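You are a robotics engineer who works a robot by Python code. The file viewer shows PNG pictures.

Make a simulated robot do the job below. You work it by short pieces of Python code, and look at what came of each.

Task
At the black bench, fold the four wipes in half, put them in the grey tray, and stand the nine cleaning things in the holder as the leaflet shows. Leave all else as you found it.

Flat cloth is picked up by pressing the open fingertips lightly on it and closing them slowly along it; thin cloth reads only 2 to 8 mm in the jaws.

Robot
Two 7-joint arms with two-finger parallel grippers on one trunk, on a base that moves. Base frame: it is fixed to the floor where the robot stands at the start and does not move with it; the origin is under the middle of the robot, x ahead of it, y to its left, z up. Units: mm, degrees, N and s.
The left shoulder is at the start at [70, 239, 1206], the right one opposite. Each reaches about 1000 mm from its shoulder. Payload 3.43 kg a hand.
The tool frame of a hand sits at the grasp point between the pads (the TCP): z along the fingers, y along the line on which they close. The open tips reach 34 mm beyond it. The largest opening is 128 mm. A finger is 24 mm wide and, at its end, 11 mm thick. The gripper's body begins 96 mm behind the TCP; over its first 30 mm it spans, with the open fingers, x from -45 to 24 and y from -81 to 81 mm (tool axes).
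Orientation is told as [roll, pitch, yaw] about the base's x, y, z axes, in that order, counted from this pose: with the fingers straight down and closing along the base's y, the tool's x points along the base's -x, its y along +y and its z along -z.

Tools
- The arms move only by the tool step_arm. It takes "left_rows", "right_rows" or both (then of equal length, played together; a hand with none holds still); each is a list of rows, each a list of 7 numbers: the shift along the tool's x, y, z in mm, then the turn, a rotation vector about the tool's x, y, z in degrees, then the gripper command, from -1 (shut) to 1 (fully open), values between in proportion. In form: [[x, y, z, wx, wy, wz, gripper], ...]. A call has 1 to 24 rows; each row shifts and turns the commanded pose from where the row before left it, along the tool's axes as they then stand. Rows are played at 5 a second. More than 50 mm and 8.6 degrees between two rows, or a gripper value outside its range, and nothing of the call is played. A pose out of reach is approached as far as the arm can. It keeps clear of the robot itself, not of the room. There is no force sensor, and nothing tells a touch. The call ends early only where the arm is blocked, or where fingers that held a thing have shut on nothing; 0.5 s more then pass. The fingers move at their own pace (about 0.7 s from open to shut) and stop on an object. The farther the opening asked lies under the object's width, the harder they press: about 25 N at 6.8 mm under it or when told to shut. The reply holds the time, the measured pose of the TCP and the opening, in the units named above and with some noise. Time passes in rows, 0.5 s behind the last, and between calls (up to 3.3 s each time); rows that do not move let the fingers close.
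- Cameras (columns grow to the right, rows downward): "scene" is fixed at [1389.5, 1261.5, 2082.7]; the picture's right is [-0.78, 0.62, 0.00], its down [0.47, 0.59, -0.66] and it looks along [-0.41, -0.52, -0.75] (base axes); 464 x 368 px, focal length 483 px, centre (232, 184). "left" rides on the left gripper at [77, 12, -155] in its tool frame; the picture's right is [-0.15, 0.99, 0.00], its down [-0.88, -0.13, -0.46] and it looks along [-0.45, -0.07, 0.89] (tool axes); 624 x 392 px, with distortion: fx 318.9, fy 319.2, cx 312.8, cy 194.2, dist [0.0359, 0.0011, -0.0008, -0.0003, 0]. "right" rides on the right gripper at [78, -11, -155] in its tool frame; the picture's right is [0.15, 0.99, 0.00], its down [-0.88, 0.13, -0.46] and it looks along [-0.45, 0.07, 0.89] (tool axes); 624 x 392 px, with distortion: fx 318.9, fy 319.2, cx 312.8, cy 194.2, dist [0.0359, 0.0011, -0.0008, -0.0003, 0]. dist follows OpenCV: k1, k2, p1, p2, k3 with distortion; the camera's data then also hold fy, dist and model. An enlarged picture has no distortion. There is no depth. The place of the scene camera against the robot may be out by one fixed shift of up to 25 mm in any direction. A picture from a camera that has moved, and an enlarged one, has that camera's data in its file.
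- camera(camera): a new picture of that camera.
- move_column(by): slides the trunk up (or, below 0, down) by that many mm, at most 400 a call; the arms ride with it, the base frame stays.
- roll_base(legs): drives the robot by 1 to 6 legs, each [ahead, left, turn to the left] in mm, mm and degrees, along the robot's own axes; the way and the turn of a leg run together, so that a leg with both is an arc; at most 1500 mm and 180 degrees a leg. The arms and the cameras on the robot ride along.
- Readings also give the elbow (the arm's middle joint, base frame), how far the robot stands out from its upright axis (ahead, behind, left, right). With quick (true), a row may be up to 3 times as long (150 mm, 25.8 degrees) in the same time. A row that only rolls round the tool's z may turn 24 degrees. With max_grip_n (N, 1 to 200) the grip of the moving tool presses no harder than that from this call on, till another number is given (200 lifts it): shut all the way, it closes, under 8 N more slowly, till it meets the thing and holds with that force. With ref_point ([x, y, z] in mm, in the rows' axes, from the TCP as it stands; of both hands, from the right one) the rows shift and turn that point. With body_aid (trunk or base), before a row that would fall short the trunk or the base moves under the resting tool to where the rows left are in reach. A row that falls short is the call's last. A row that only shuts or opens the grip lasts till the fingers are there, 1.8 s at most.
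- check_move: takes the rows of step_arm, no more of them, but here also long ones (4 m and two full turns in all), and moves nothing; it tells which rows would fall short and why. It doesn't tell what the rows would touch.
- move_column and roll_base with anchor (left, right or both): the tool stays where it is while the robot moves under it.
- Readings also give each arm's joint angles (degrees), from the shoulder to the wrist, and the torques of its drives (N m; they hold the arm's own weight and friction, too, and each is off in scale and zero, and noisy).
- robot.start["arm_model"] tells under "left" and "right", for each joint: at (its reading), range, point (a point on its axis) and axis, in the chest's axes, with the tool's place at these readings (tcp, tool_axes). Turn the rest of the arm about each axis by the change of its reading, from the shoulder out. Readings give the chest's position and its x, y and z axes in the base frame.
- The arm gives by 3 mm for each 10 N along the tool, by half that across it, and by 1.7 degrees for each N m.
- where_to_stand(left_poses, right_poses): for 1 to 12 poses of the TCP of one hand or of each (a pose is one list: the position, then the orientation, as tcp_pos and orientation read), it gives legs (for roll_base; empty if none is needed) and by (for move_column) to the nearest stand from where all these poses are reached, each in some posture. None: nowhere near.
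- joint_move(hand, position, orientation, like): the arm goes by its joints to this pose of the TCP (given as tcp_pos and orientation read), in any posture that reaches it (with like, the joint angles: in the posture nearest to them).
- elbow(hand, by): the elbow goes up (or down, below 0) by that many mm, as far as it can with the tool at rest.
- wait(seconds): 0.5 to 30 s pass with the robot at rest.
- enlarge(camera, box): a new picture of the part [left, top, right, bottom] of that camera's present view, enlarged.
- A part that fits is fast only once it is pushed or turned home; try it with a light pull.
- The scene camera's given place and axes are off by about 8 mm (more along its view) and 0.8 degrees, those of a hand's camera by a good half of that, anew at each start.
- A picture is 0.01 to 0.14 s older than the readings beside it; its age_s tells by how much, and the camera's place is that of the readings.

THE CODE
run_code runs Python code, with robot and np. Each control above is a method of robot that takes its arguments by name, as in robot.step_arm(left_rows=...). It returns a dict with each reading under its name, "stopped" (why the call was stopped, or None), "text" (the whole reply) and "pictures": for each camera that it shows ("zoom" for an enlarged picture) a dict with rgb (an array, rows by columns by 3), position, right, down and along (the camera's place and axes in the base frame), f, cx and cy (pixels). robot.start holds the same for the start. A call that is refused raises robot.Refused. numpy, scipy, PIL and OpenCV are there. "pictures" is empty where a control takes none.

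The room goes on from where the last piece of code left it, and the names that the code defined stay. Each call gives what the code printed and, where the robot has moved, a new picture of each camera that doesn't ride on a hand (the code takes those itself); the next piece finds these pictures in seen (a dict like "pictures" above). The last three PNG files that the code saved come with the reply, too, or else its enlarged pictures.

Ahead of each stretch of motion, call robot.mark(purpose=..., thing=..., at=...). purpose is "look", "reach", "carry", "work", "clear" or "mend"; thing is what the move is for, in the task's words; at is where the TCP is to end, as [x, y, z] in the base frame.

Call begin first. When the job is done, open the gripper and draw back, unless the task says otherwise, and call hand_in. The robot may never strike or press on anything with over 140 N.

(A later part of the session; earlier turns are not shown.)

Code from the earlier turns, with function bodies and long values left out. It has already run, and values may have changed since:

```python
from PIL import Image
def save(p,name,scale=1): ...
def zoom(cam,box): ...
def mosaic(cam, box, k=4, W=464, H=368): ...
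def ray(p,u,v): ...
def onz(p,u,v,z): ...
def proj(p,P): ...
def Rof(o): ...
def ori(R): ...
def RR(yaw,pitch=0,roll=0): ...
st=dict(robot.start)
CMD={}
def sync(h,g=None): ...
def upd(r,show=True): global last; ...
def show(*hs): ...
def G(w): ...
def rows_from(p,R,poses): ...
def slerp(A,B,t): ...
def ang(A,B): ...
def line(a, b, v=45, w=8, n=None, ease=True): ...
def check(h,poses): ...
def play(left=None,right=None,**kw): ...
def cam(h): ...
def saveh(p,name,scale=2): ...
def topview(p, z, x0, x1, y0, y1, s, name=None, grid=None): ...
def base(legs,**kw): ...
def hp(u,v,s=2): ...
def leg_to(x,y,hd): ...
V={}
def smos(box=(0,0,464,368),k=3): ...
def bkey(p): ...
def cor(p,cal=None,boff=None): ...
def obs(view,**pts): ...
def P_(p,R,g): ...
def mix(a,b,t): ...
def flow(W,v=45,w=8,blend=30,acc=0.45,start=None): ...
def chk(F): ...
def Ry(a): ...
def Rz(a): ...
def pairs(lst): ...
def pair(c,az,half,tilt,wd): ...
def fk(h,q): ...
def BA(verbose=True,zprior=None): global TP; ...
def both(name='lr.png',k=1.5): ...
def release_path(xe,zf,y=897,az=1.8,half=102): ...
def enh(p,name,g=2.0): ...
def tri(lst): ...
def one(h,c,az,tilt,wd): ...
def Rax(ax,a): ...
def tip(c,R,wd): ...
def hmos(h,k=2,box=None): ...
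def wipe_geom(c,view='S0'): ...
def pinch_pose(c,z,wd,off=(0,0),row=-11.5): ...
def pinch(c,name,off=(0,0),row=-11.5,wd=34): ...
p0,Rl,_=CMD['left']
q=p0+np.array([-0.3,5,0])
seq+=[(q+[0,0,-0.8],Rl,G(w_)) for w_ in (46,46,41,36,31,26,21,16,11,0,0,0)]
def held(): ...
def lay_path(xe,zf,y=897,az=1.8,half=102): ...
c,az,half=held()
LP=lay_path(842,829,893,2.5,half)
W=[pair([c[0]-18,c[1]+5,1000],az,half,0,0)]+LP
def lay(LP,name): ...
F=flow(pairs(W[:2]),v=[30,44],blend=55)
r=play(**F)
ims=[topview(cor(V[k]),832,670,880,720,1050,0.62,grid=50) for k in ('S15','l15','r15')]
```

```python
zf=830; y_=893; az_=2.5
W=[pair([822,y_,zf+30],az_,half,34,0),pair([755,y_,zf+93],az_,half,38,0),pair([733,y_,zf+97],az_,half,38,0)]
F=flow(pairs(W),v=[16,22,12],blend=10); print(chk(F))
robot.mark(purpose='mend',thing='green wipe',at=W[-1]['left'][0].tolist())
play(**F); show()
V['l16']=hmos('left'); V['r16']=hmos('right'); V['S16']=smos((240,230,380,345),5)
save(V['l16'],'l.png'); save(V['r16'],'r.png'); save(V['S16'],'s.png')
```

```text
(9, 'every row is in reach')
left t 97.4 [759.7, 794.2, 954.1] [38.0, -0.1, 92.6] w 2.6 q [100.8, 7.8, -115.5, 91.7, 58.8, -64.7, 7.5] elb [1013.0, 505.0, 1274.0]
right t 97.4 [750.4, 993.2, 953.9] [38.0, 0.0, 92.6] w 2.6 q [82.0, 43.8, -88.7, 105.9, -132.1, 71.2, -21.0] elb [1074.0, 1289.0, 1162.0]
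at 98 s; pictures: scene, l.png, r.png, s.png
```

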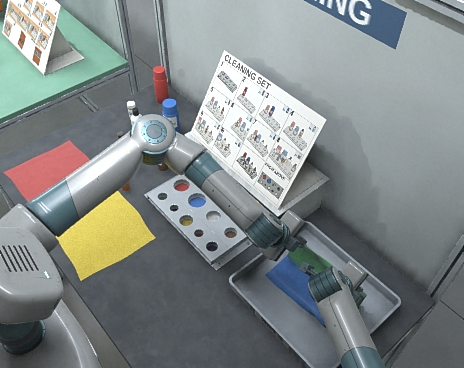

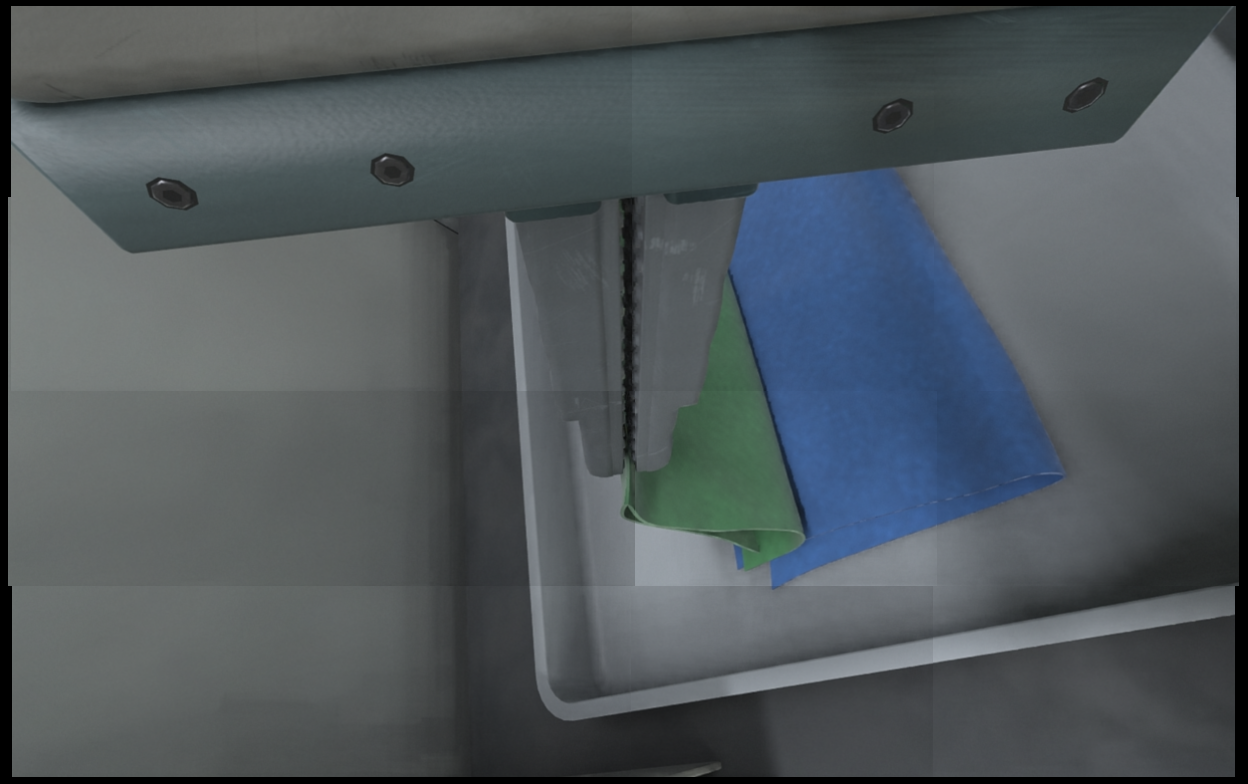

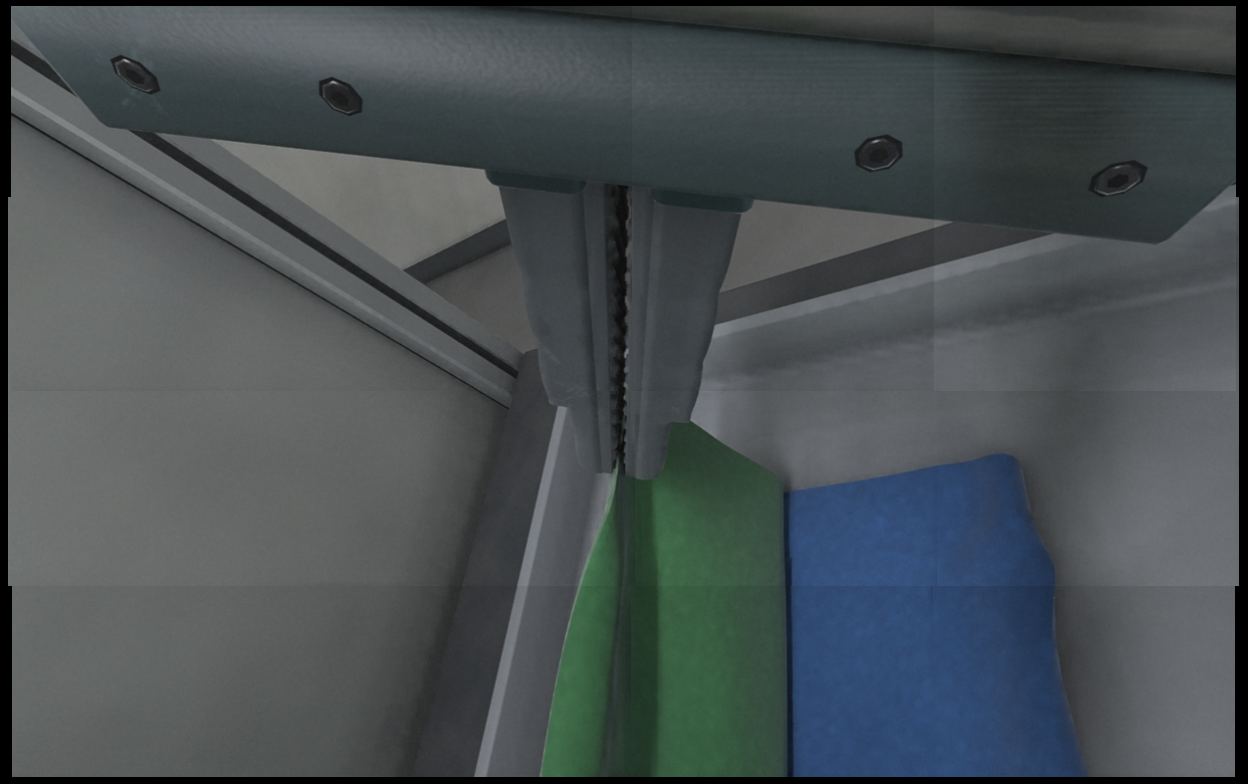

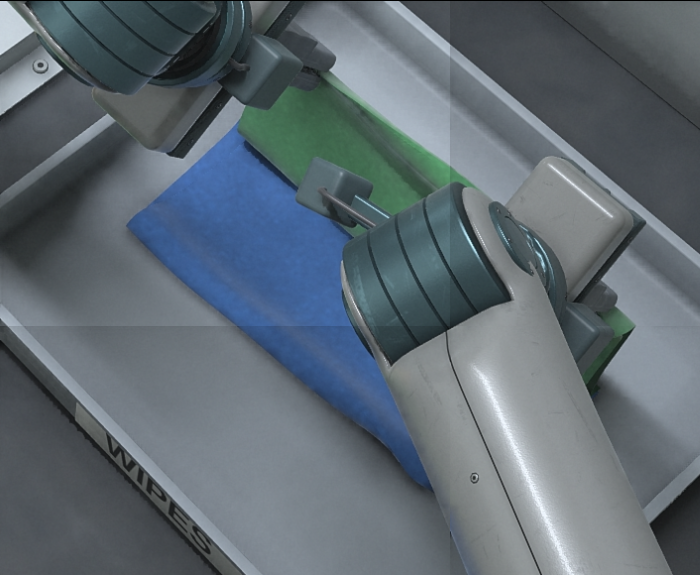

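```python
def onplane(p,u,v,n,d):
    r_=ray(p,u,v); o=np.array(p['position'],float); n=np.array(n,float); return o+r_*(d-o@n)/(r_@n)
p=cor(V['l16'])
print('bottom corner',onz(p,747,571,830),'blue top corner',onz(p,738,570,828.5),'blue bottom',onz(p,773,589,827))
for y in (756,760,764,768): print(y,'top corner',onplane(p,758,551,[0,1,0],y),'curl',onplane(p,805,540,[0,1,0],y),'apex',onplane(p,624,513,[0,1,0],y+8))
save(hmos('left',6,(205,85,330,170)),'l.png')
```

```text
bottom corner [724.8 761.8 830. ] blue top corner [719.9 763.3 828.5] blue bottom [733.5 752.9 827. ]
756 top corner [760.4 756.  891.5] curl [776.3 756.  890.5] apex [747.4 764.  943.8]
760 top corner [751.4 760.  872.3] curl [768.9 760.  871.2] apex [738.8 768.  932.2]
764 top corner [742.4 764.  853.1] curl [761.5 764.  851.9] apex [730.2 772.  920.5]
768 top corner [733.4 768.  833.9] curl [754.  768.  832.6] apex [721.7 776.  908.9]
at 98 s; pictures: l.png
```

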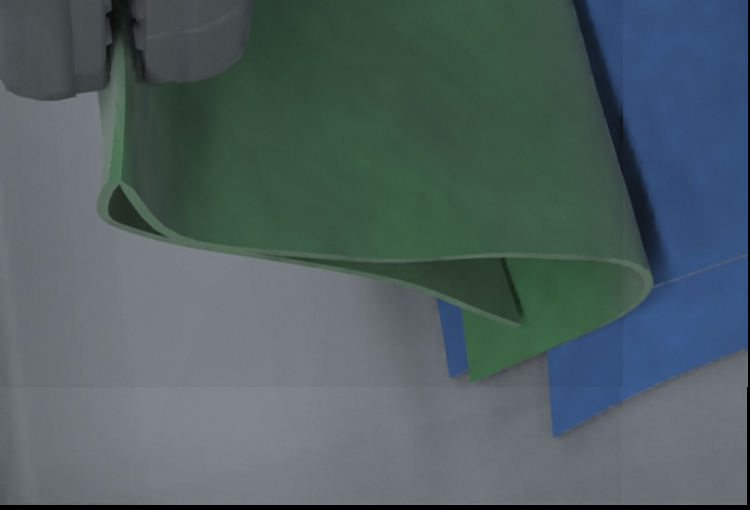

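```python
W=[pair([750,y_,zf+85],az_,half,38,0),pair([803,y_,zf+33],az_,half,34,0),pair([823,y_,zf+18],az_,half,33,0)]
F=flow(pairs(W),v=[14,18,12],blend=10)
robot.mark(purpose='carry',thing='green wipe',at=W[-1]['left'][0].tolist())
play(**F); show()
V['l17']=hmos('left'); V['r17']=hmos('right'); V['S17']=smos((240,230,380,345),5)
ims=[topview(cor(V[k]),832,670,880,720,1050,0.62,grid=50) for k in ('S17','l17','r17')]
Image.fromarray(np.hstack(ims)).save('top.png'); save(hmos('left',5,(240,50,440,200)),'l.png'); save(hmos('right',4,(260,0,480,230)),'r.png')
```

```text
left t 100.2 [846.8, 793.6, 876.3] [33.0, 0.0, 92.5] w 2.6 q [95.7, 8.3, -118.2, 102.8, 53.6, -68.6, 18.7] elb [1009.0, 501.0, 1234.0]
right t 100.2 [837.6, 992.9, 876.6] [33.0, 0.0, 92.6] w 2.6 q [75.5, 47.0, -92.4, 116.8, -137.4, 73.8, -12.4] elb [1096.0, 1308.0, 1127.0]
at 100 s; pictures: scene, top.png, l.png, r.png
```

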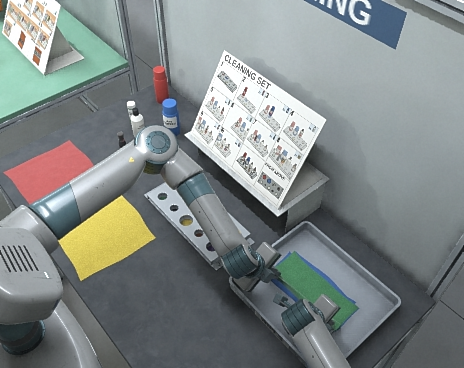

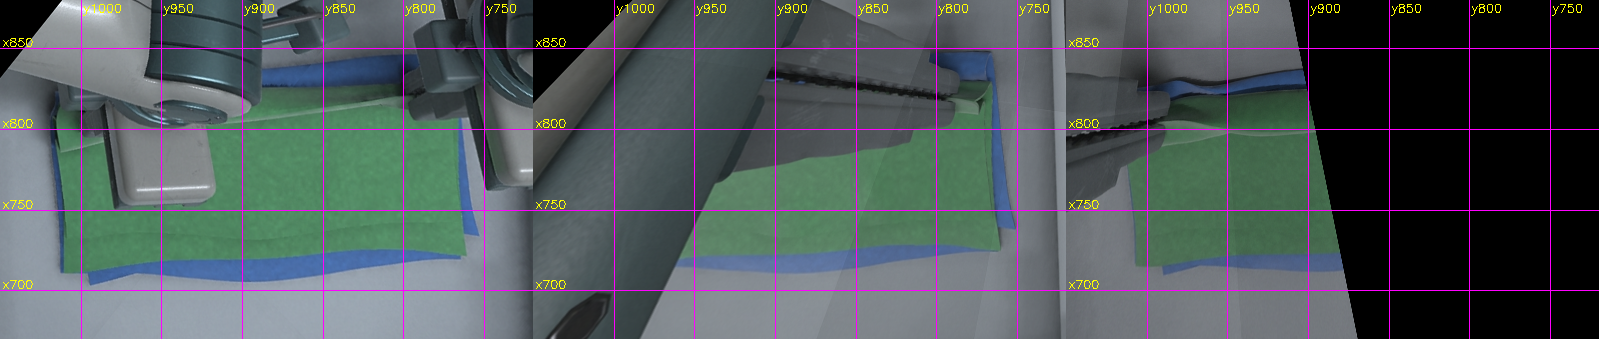

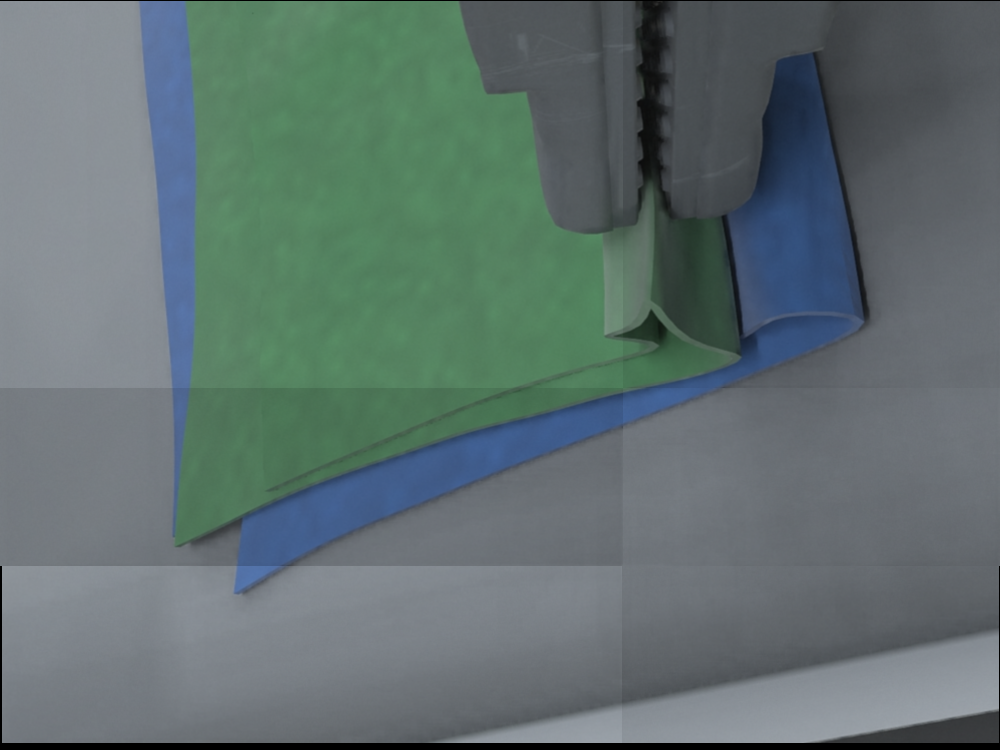

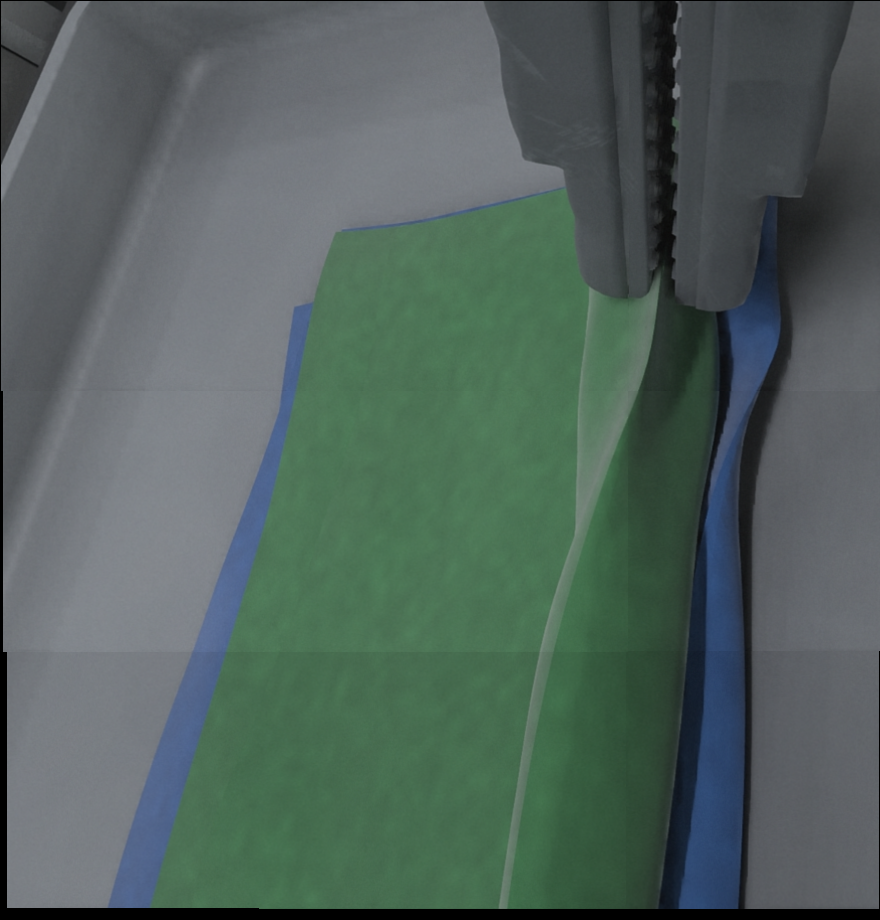

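```python
W=[pair([834,y_,zf+20],az_,half,33,0)]
F=flow(pairs(W),v=5)
robot.mark(purpose='carry',thing='green wipe',at=W[-1]['left'][0].tolist())
play(**F); show()
V['l17']=hmos('left'); V['r17']=hmos('right'); V['S17']=smos((240,230,380,345),5)
ims=[topview(cor(V[k]),832,670,880,720,1050,0.62,grid=50) for k in ('S17','l17','r17')]
Image.fromarray(np.hstack(ims)).save('top.png'); save(hmos('left',5,(240,50,440,200)),'l.png'); save(hmos('right',4,(260,0,480,230)),'r.png')
```

```text
left t 101.4 [857.7, 794.1, 878.5] [33.0, 0.0, 92.5] w 2.6 q [95.8, 8.4, -118.0, 104.7, 53.2, -69.8, 20.1] elb [1010.0, 500.0, 1236.0]
right t 101.4 [848.8, 992.5, 878.4] [32.9, 0.0, 92.6] w 2.6 q [75.3, 47.5, -92.3, 118.9, -137.9, 74.9, -11.3] elb [1099.0, 1311.0, 1126.0]
at 101 s; pictures: scene, top.png, l.png, r.png
```

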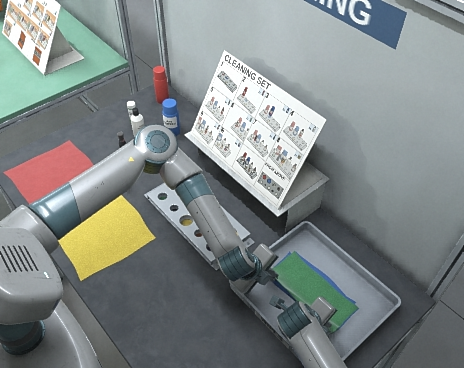

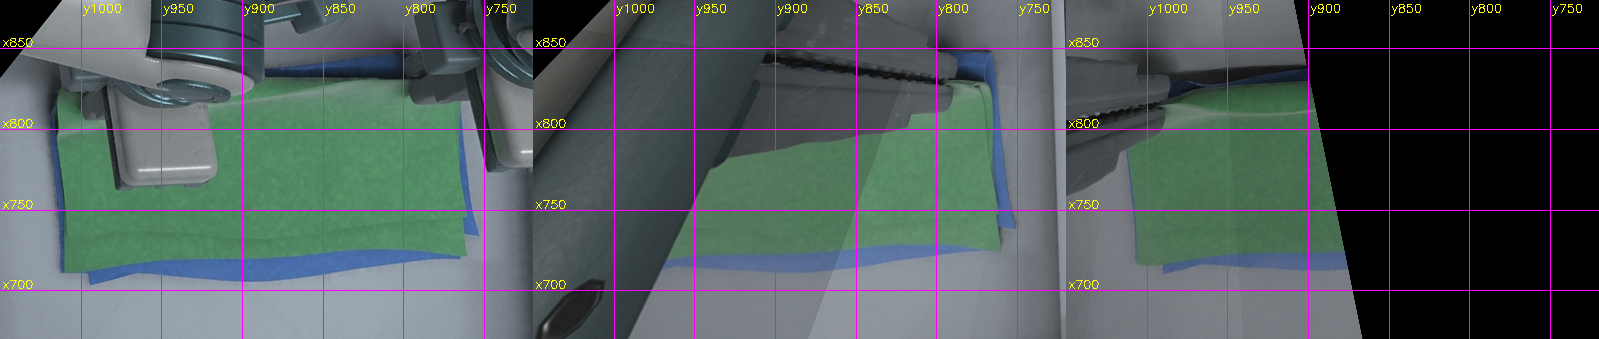

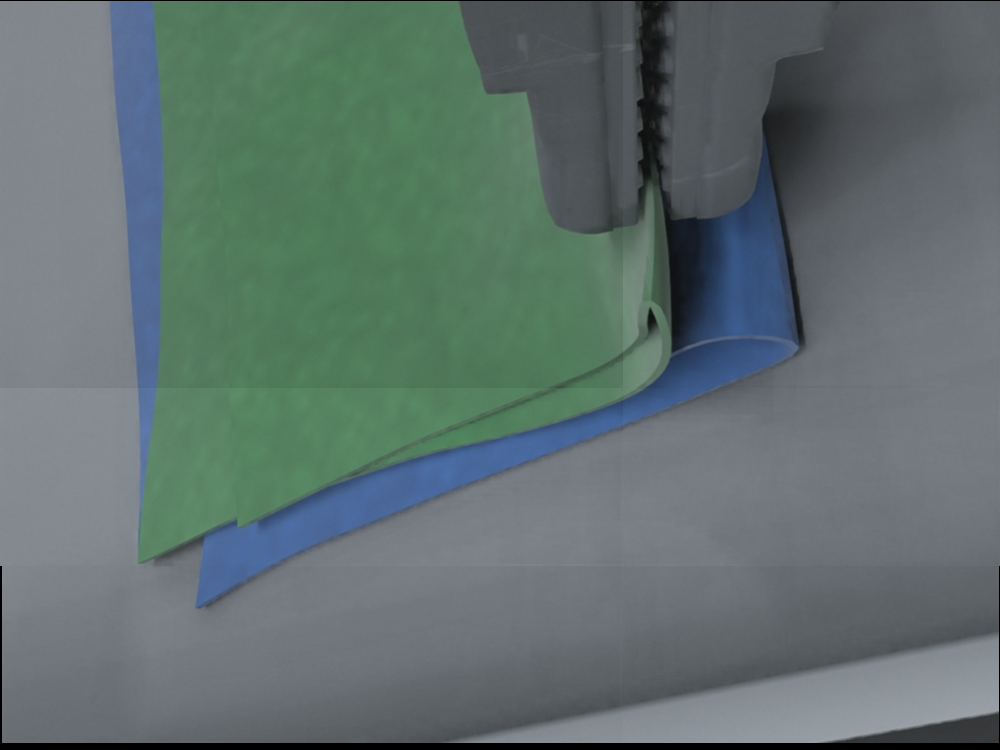

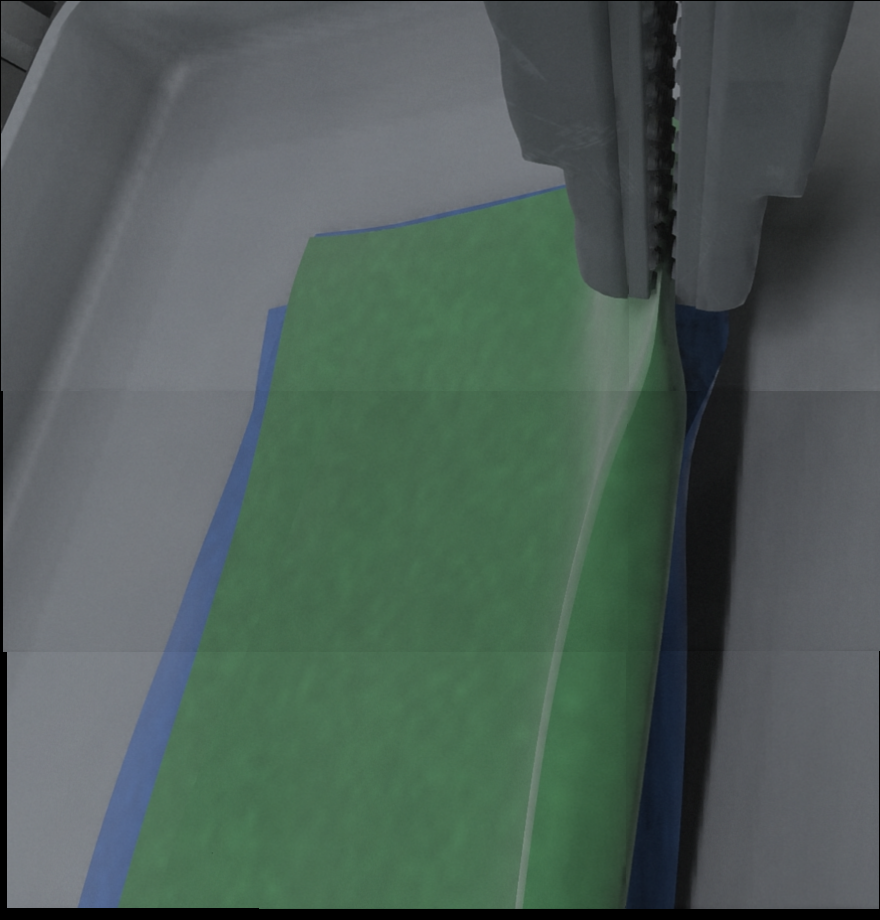

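```python
def release_rows(xe,zt,y,az,half,tail,v,blend):
    a=pair([xe+2,y,zt+2],az,half,33,18)
    W=[pair([xe+36,y,zt+32],az,half,30,24),pair([xe+62,y-5,zt+95],az,half,18,36)]+tail
    F=flow(pairs(W),v=[18,35]+v,blend=[20]+blend,start=a)
    return {h:[mix(tuple(CMD[h]),a[h],0.6),a[h],a[h]]+F[h] for h in F}
def shifted(P,d): return {h:(P[h][0]+np.array(d,float),P[h][1],P[h][2]) for h in P}
bx,by,bh=st['robot x, y, heading']; goal=np.array([1525,625.]); d=np.array([goal[0]-bx,goal[1]-by,0])
hv=pinch_pose('y',875,42,row=7.5)
F=release_rows(834,850,y_,az_,half,[shifted(pinch_pose('y',935,42,row=7.5,off=(-60,110)),-d),shifted(hv,-d)],[46,40],[50,60])
print(chk(F))
```

```text
(19, 'every row is in reach')
at 101 s; pictures: scene
```

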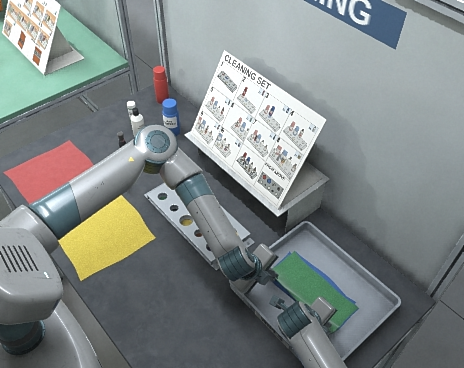

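```python
robot.mark(purpose='clear',thing='green wipe',at=F['left'][-1][0].tolist())
r=play(**F)
robot.mark(purpose='reach',thing='yellow wipe',at=hv['left'][0].tolist())
if not r.get('stopped'): base([leg_to(goal[0],goal[1],bh)]); STAND=2
show()
V['l18']=hmos('left'); V['r18']=hmos('right'); V['S18']=smos((240,230,380,345),5)
save(V['S18'],'s.png')
ims=[topview(cor(V[k]),821,990,1300,170,490,0.5,grid=50) for k in ('l18','r18')]
Image.fromarray(np.hstack(ims)).save('top.png'); save(V['r18'],'r.png')
```

```text
[1522.8, 624.1, -177.6] [560.0, 300.0, 730.0, 300.0] t 108.5
left t 108.5 [1153.5, 224.7, 908.0] [0.1, -0.2, 88.7] w 40.6 q [109.6, 76.6, -124.2, 137.8, 81.5, -76.4, -32.9] elb [1356.0, -33.0, 1229.0]
right t 108.5 [1158.2, 428.7, 908.5] [-0.1, -0.3, 88.9] w 41.4 q [80.4, -8.9, -91.1, 106.3, -99.1, 93.1, 28.6] elb [1035.0, 745.0, 1134.0]
at 108 s; pictures: scene, s.png, top.png, r.png
```

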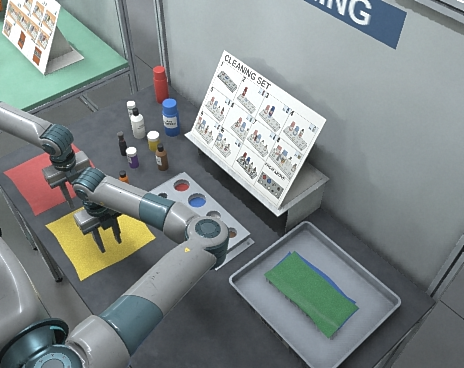

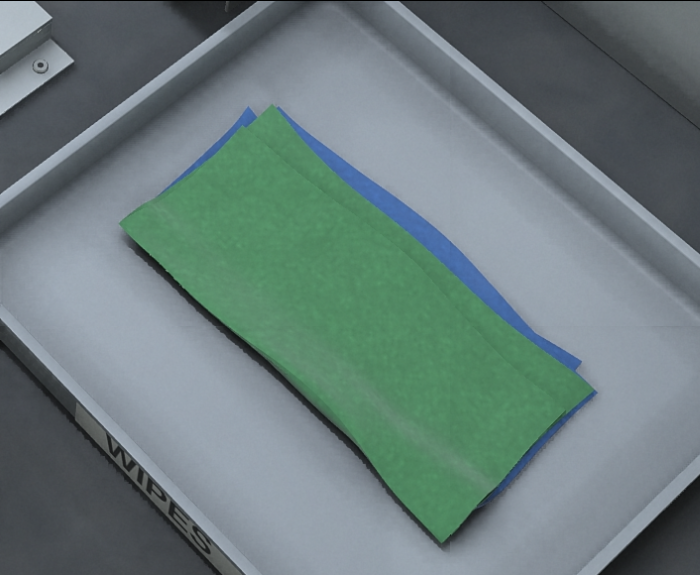

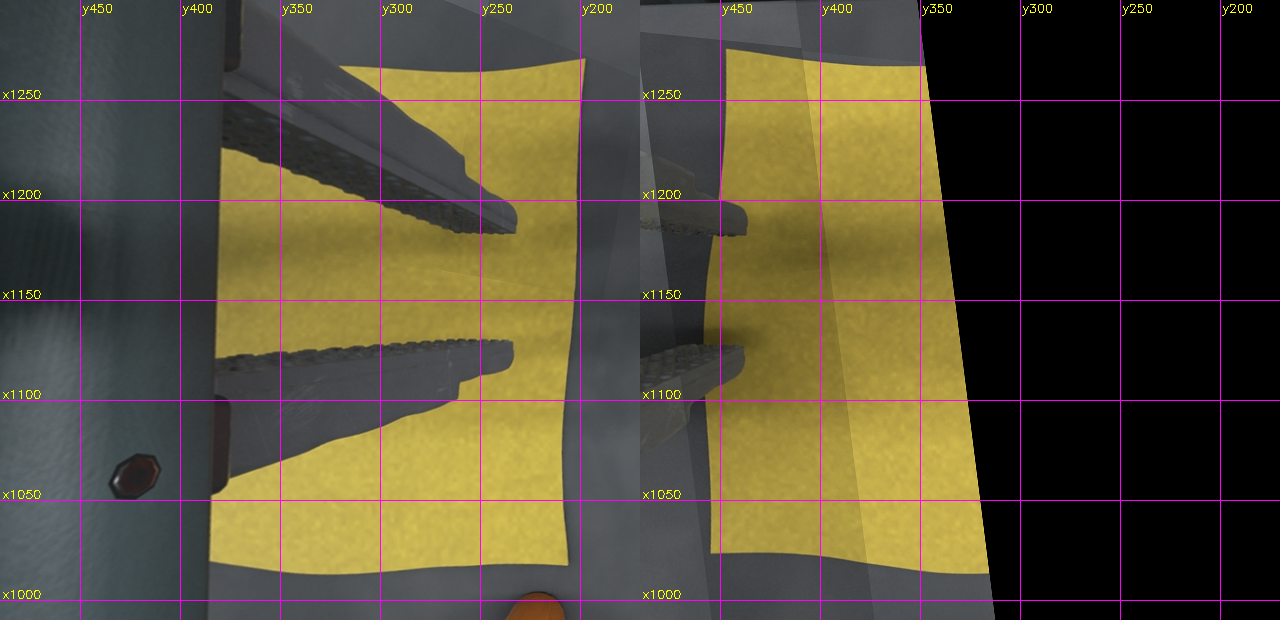

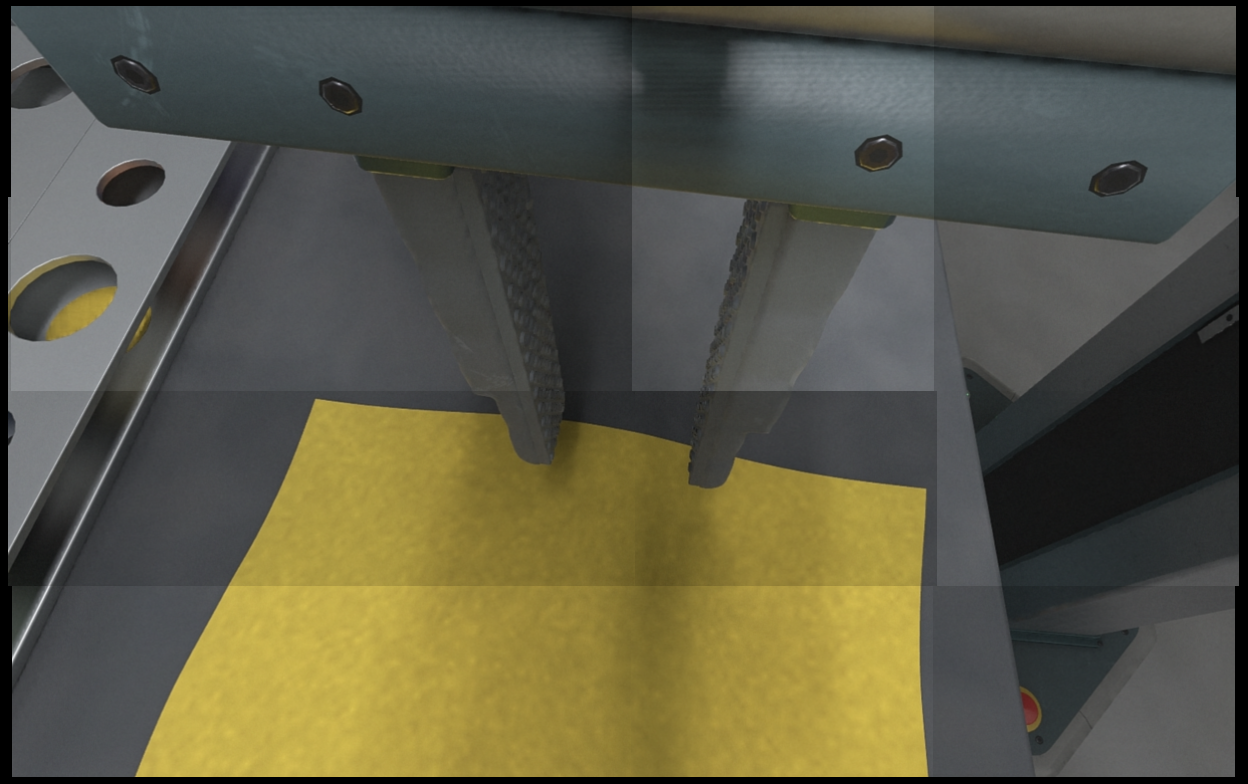

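```python
def pinch(c,name,off=(0,0),row=7.5,wd=42,z=819.2):
    dn=pinch_pose(c,z,wd,off,row)
    F=flow(pairs([pinch_pose(c,832,wd,off,row),dn]),v=[25,7],blend=5)
    ws=[wd]+list(np.arange(wd-5,8,-5.))+[0,0,0]
    F={h:F[h]+[(dn[h][0],dn[h][1],G(w_)) for w_ in ws] for h in F}
    robot.mark(purpose='work',thing=name,at=dn['left'][0].tolist())
    play(**F); show(); print(dn['left'][0],dn['right'][0])
pinch('y','yellow wipe',off=(-0.7,2.3))
V['l19']=hmos('left'); V['r19']=hmos('right')
ims=[topview(cor(V[k]),821,990,1300,170,490,0.5,grid=50) for k in ('l19','r19')]
Image.fromarray(np.hstack(ims)).save('top.png'); both()
```

```text
left t 117.5 [1152.7, 229.2, 856.0] [0.3, 0.2, 89.1] w 2.7 q [99.5, 74.6, -123.2, 135.9, 73.4, -71.7, -29.9] elb [1339.0, -29.0, 1209.0]
right t 117.5 [1157.1, 432.6, 855.6] [-0.2, 0.0, 88.8] w 2.7 q [76.4, -8.1, -95.6, 104.8, -103.9, 89.8, 27.3] elb [1040.0, 751.0, 1101.0]
[1152.5  227.9  853.2] [1156.5  431.9  853.2]
at 118 s; pictures: scene, top.png, lr.png
```

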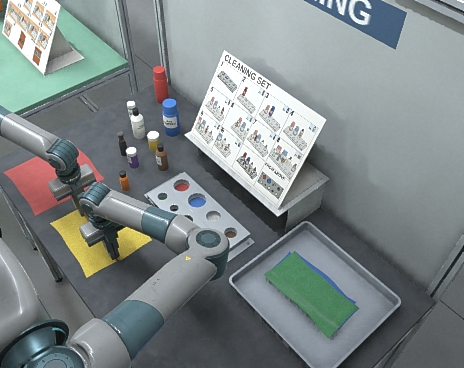

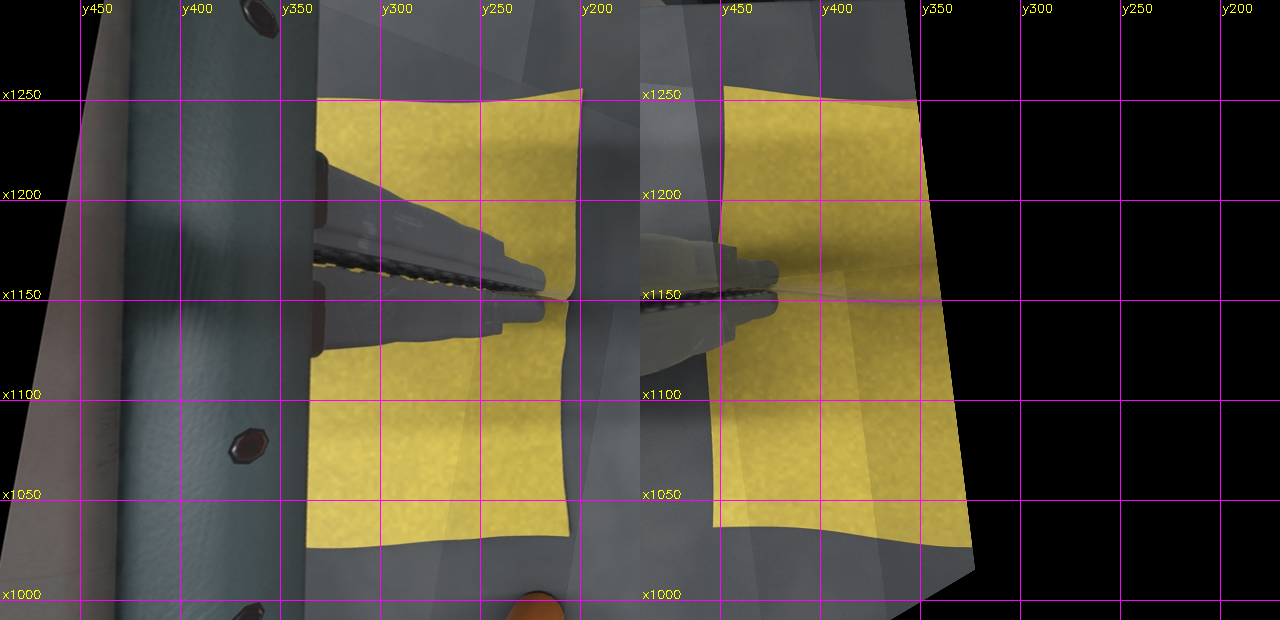

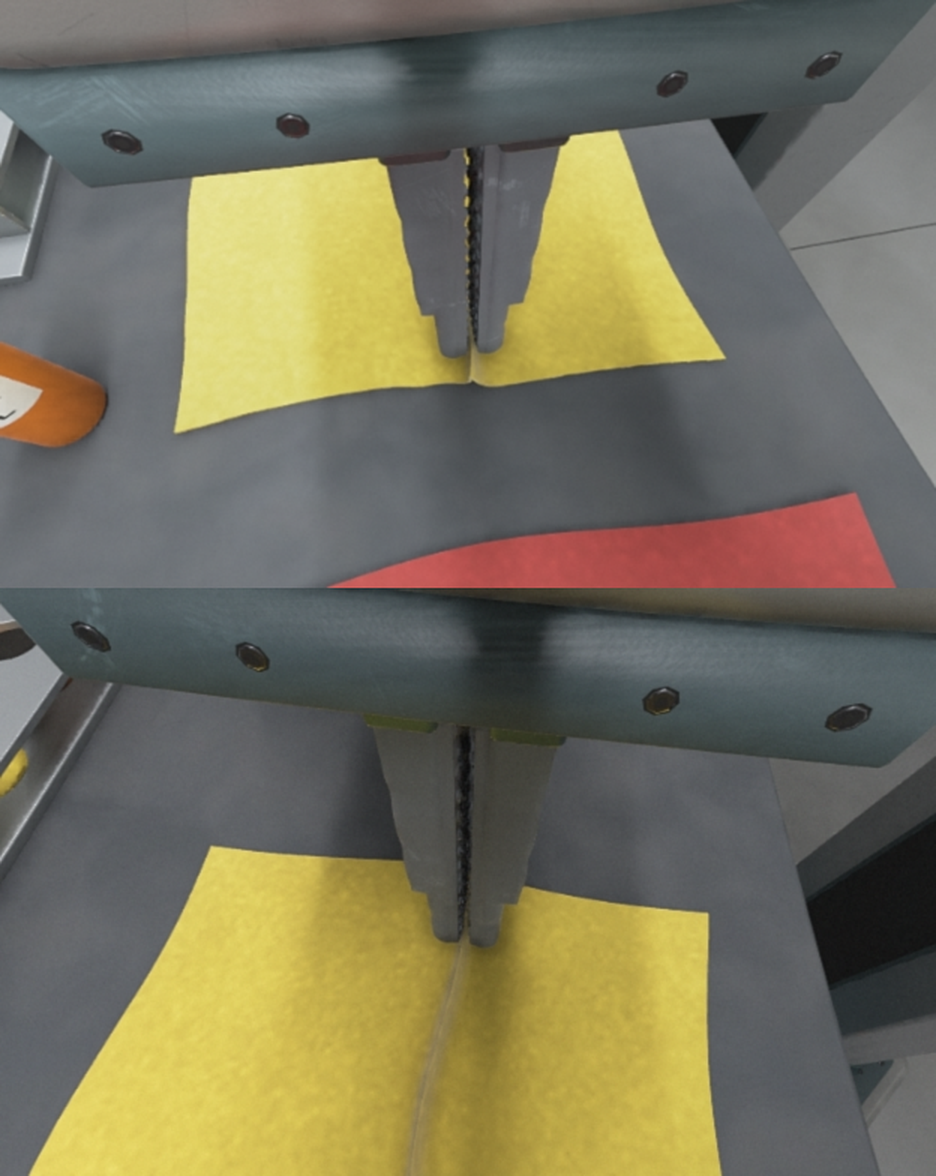

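```python
def lay_path(xe,zf,y=897,az=1.8,half=102):
    return [pair([xe-60,y,zf+172],az,half,28,0),pair([xe-136,y,zf+136],az,half,40,0),pair([xe-91,y,zf+98],az,half,39,0),pair([xe-19,y,zf+31],az,half,34,0),pair([xe,y,zf+18],az,half,33,0)]
c,az,half=held(); print(c,az,half)
LP=lay_path(854,833,893,2.5,half)
W=[pair([c[0]-15,c[1]+8,1005],az,half,0,0),pair([1000,720,1005],2,half,12,0)]+LP
F=flow(pairs(W),v=[30,46,44,30,20,20,14],blend=[55,150,50,25,20,15])
n,txt=chk(F); print(n,txt)
if txt=='every row is in reach':
    F=flow(pairs(W[:3]),v=[30,46,44],blend=[55,150]); print(len(F['left']))
    robot.mark(purpose='work',thing='yellow wipe',at=LP[0]['left'][0].tolist())
    r=play(**F); show()
    if not r.get('stopped'): lay(LP,'yellow wipe')
    V['l20']=hmos('left'); V['r20']=hmos('right'); V['S20']=smos((240,230,380,345),5)
    ims=[topview(cor(V[k]),835,670,900,720,1050,0.62,grid=50) for k in ('S20','l20','r20')]
    Image.fromarray(np.hstack(ims)).save('top.png'); both()
```

```text
[1154.5  329.9  819.2] -1.1276349801573378 102.00000000000001
33 every row is in reach
22
left t 123.3 [814.1, 792.6, 1033.8] [28.0, 0.0, 92.6] w 2.6 q [105.5, -12.4, -107.3, 67.4, 83.7, -72.0, -7.2] elb [1058.0, 488.0, 1306.0]
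right t 123.3 [805.4, 996.8, 1033.1] [27.9, -0.1, 92.3] w 2.7 q [84.9, 59.7, -76.5, 101.3, -109.5, 78.3, -48.3] elb [1184.0, 1204.0, 1191.0]
left t 126.4 [876.9, 792.8, 879.0] [33.2, 0.2, 92.4] w 2.6 q [94.3, -13.1, -115.7, 81.4, 63.0, -69.7, 15.9] elb [1047.0, 491.0, 1220.0]
right t 126.4 [868.1, 996.6, 878.5] [33.2, 0.3, 92.3] w 2.7 q [67.3, 66.7, -81.3, 113.8, -130.6, 61.3, -33.7] elb [1241.0, 1233.0, 1131.0]
at 127 s; pictures: scene, top.png, lr.png
```

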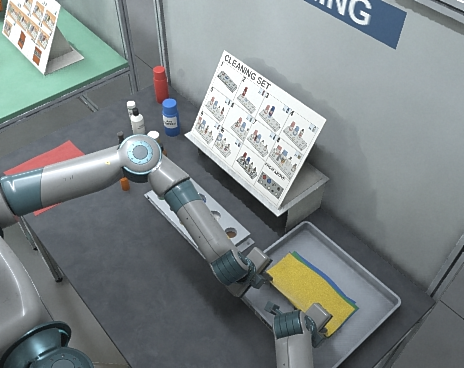

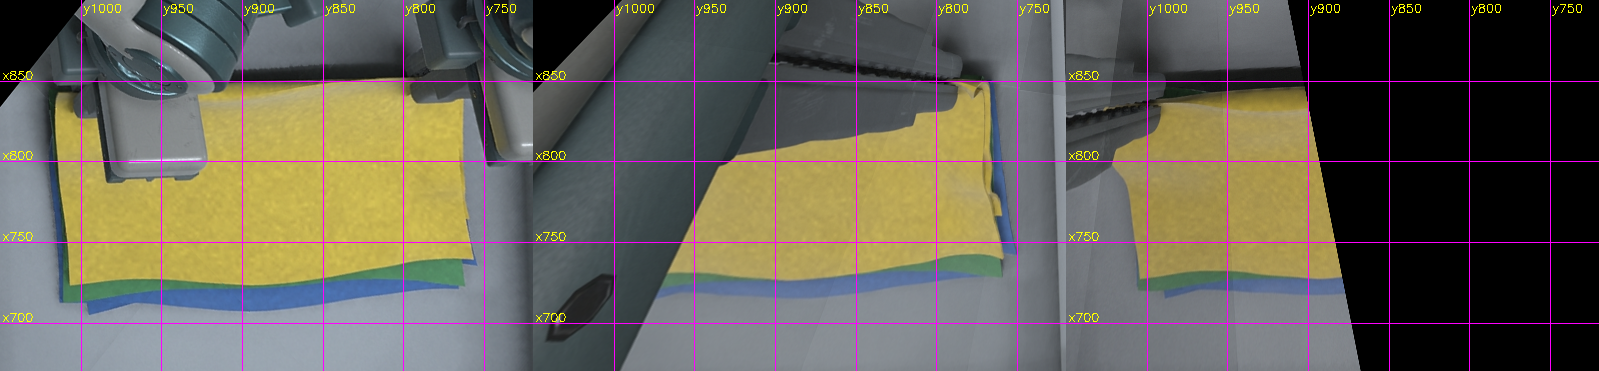

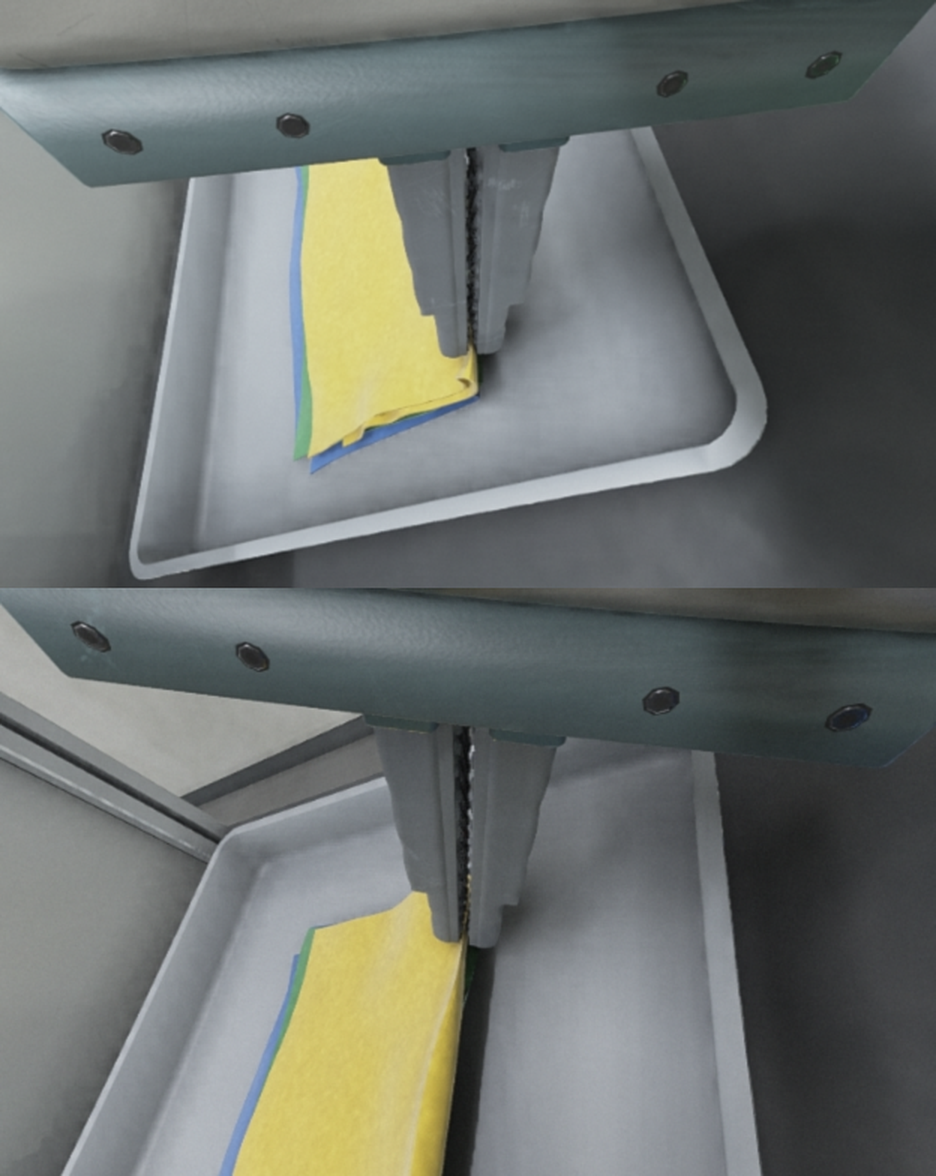

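```python
save(hmos('left',6,(280,55,440,170)),'l.png'); save(hmos('right',5,(290,40,460,220)),'r.png'); save(smos((255,240,365,345),6),'s.png')
```

```text
at 127 s; pictures: l.png, r.png, s.png
```

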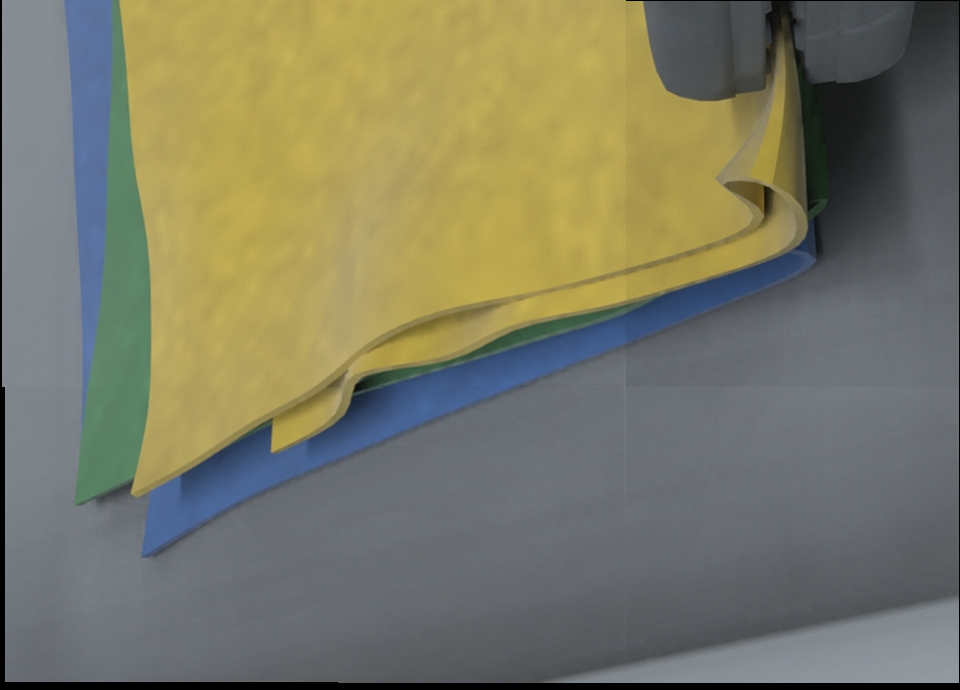

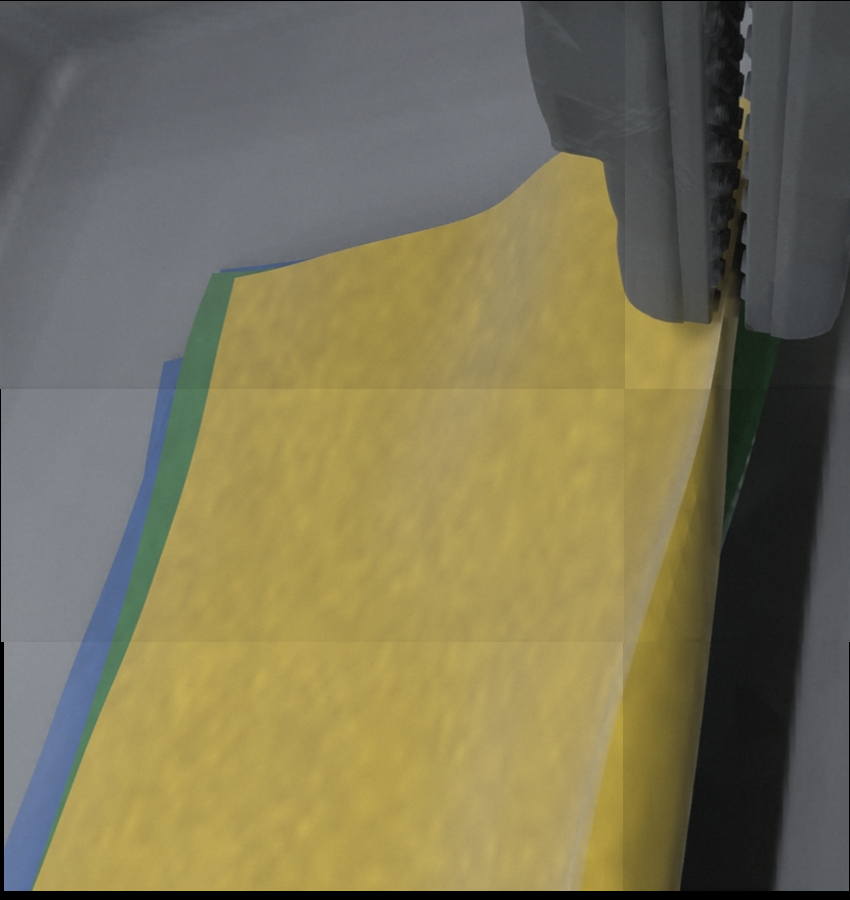

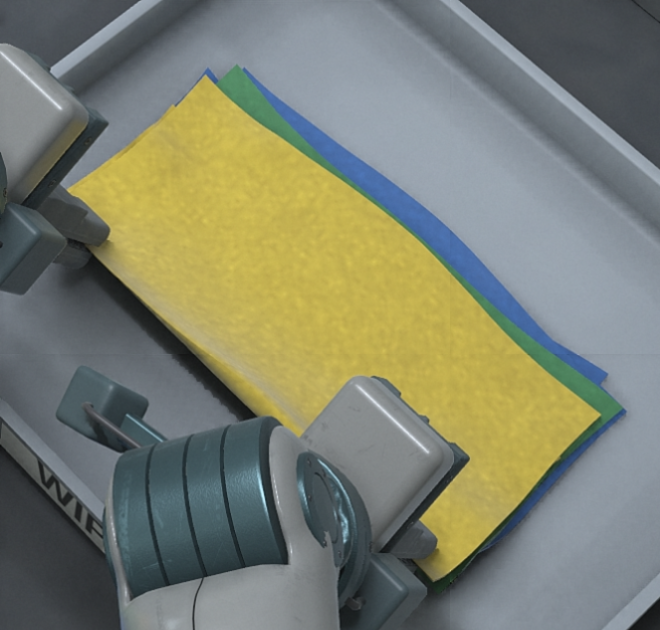

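```python
W=[pair([870,893,851],2.5,half,33,0)]
F=flow(pairs(W),v=7)
robot.mark(purpose='carry',thing='yellow wipe',at=W[-1]['left'][0].tolist())
play(**F); show()
save(hmos('left',6,(280,55,440,170)),'l.png'); save(hmos('right',5,(290,40,460,220)),'r.png'); V['S21']=smos((255,240,365,345),6); save(V['S21'],'s.png')
```

```text
left t 127.8 [892.8, 792.3, 878.6] [33.1, 0.1, 92.4] w 2.6 q [94.5, -13.0, -115.5, 84.3, 62.3, -71.0, 18.4] elb [1047.0, 490.0, 1222.0]
right t 127.8 [884.2, 996.7, 878.1] [33.2, 0.2, 92.3] w 2.7 q [66.4, 68.2, -81.2, 116.6, -131.6, 61.7, -32.2] elb [1251.0, 1239.0, 1132.0]
at 128 s; pictures: scene, l.png, r.png, s.png
```

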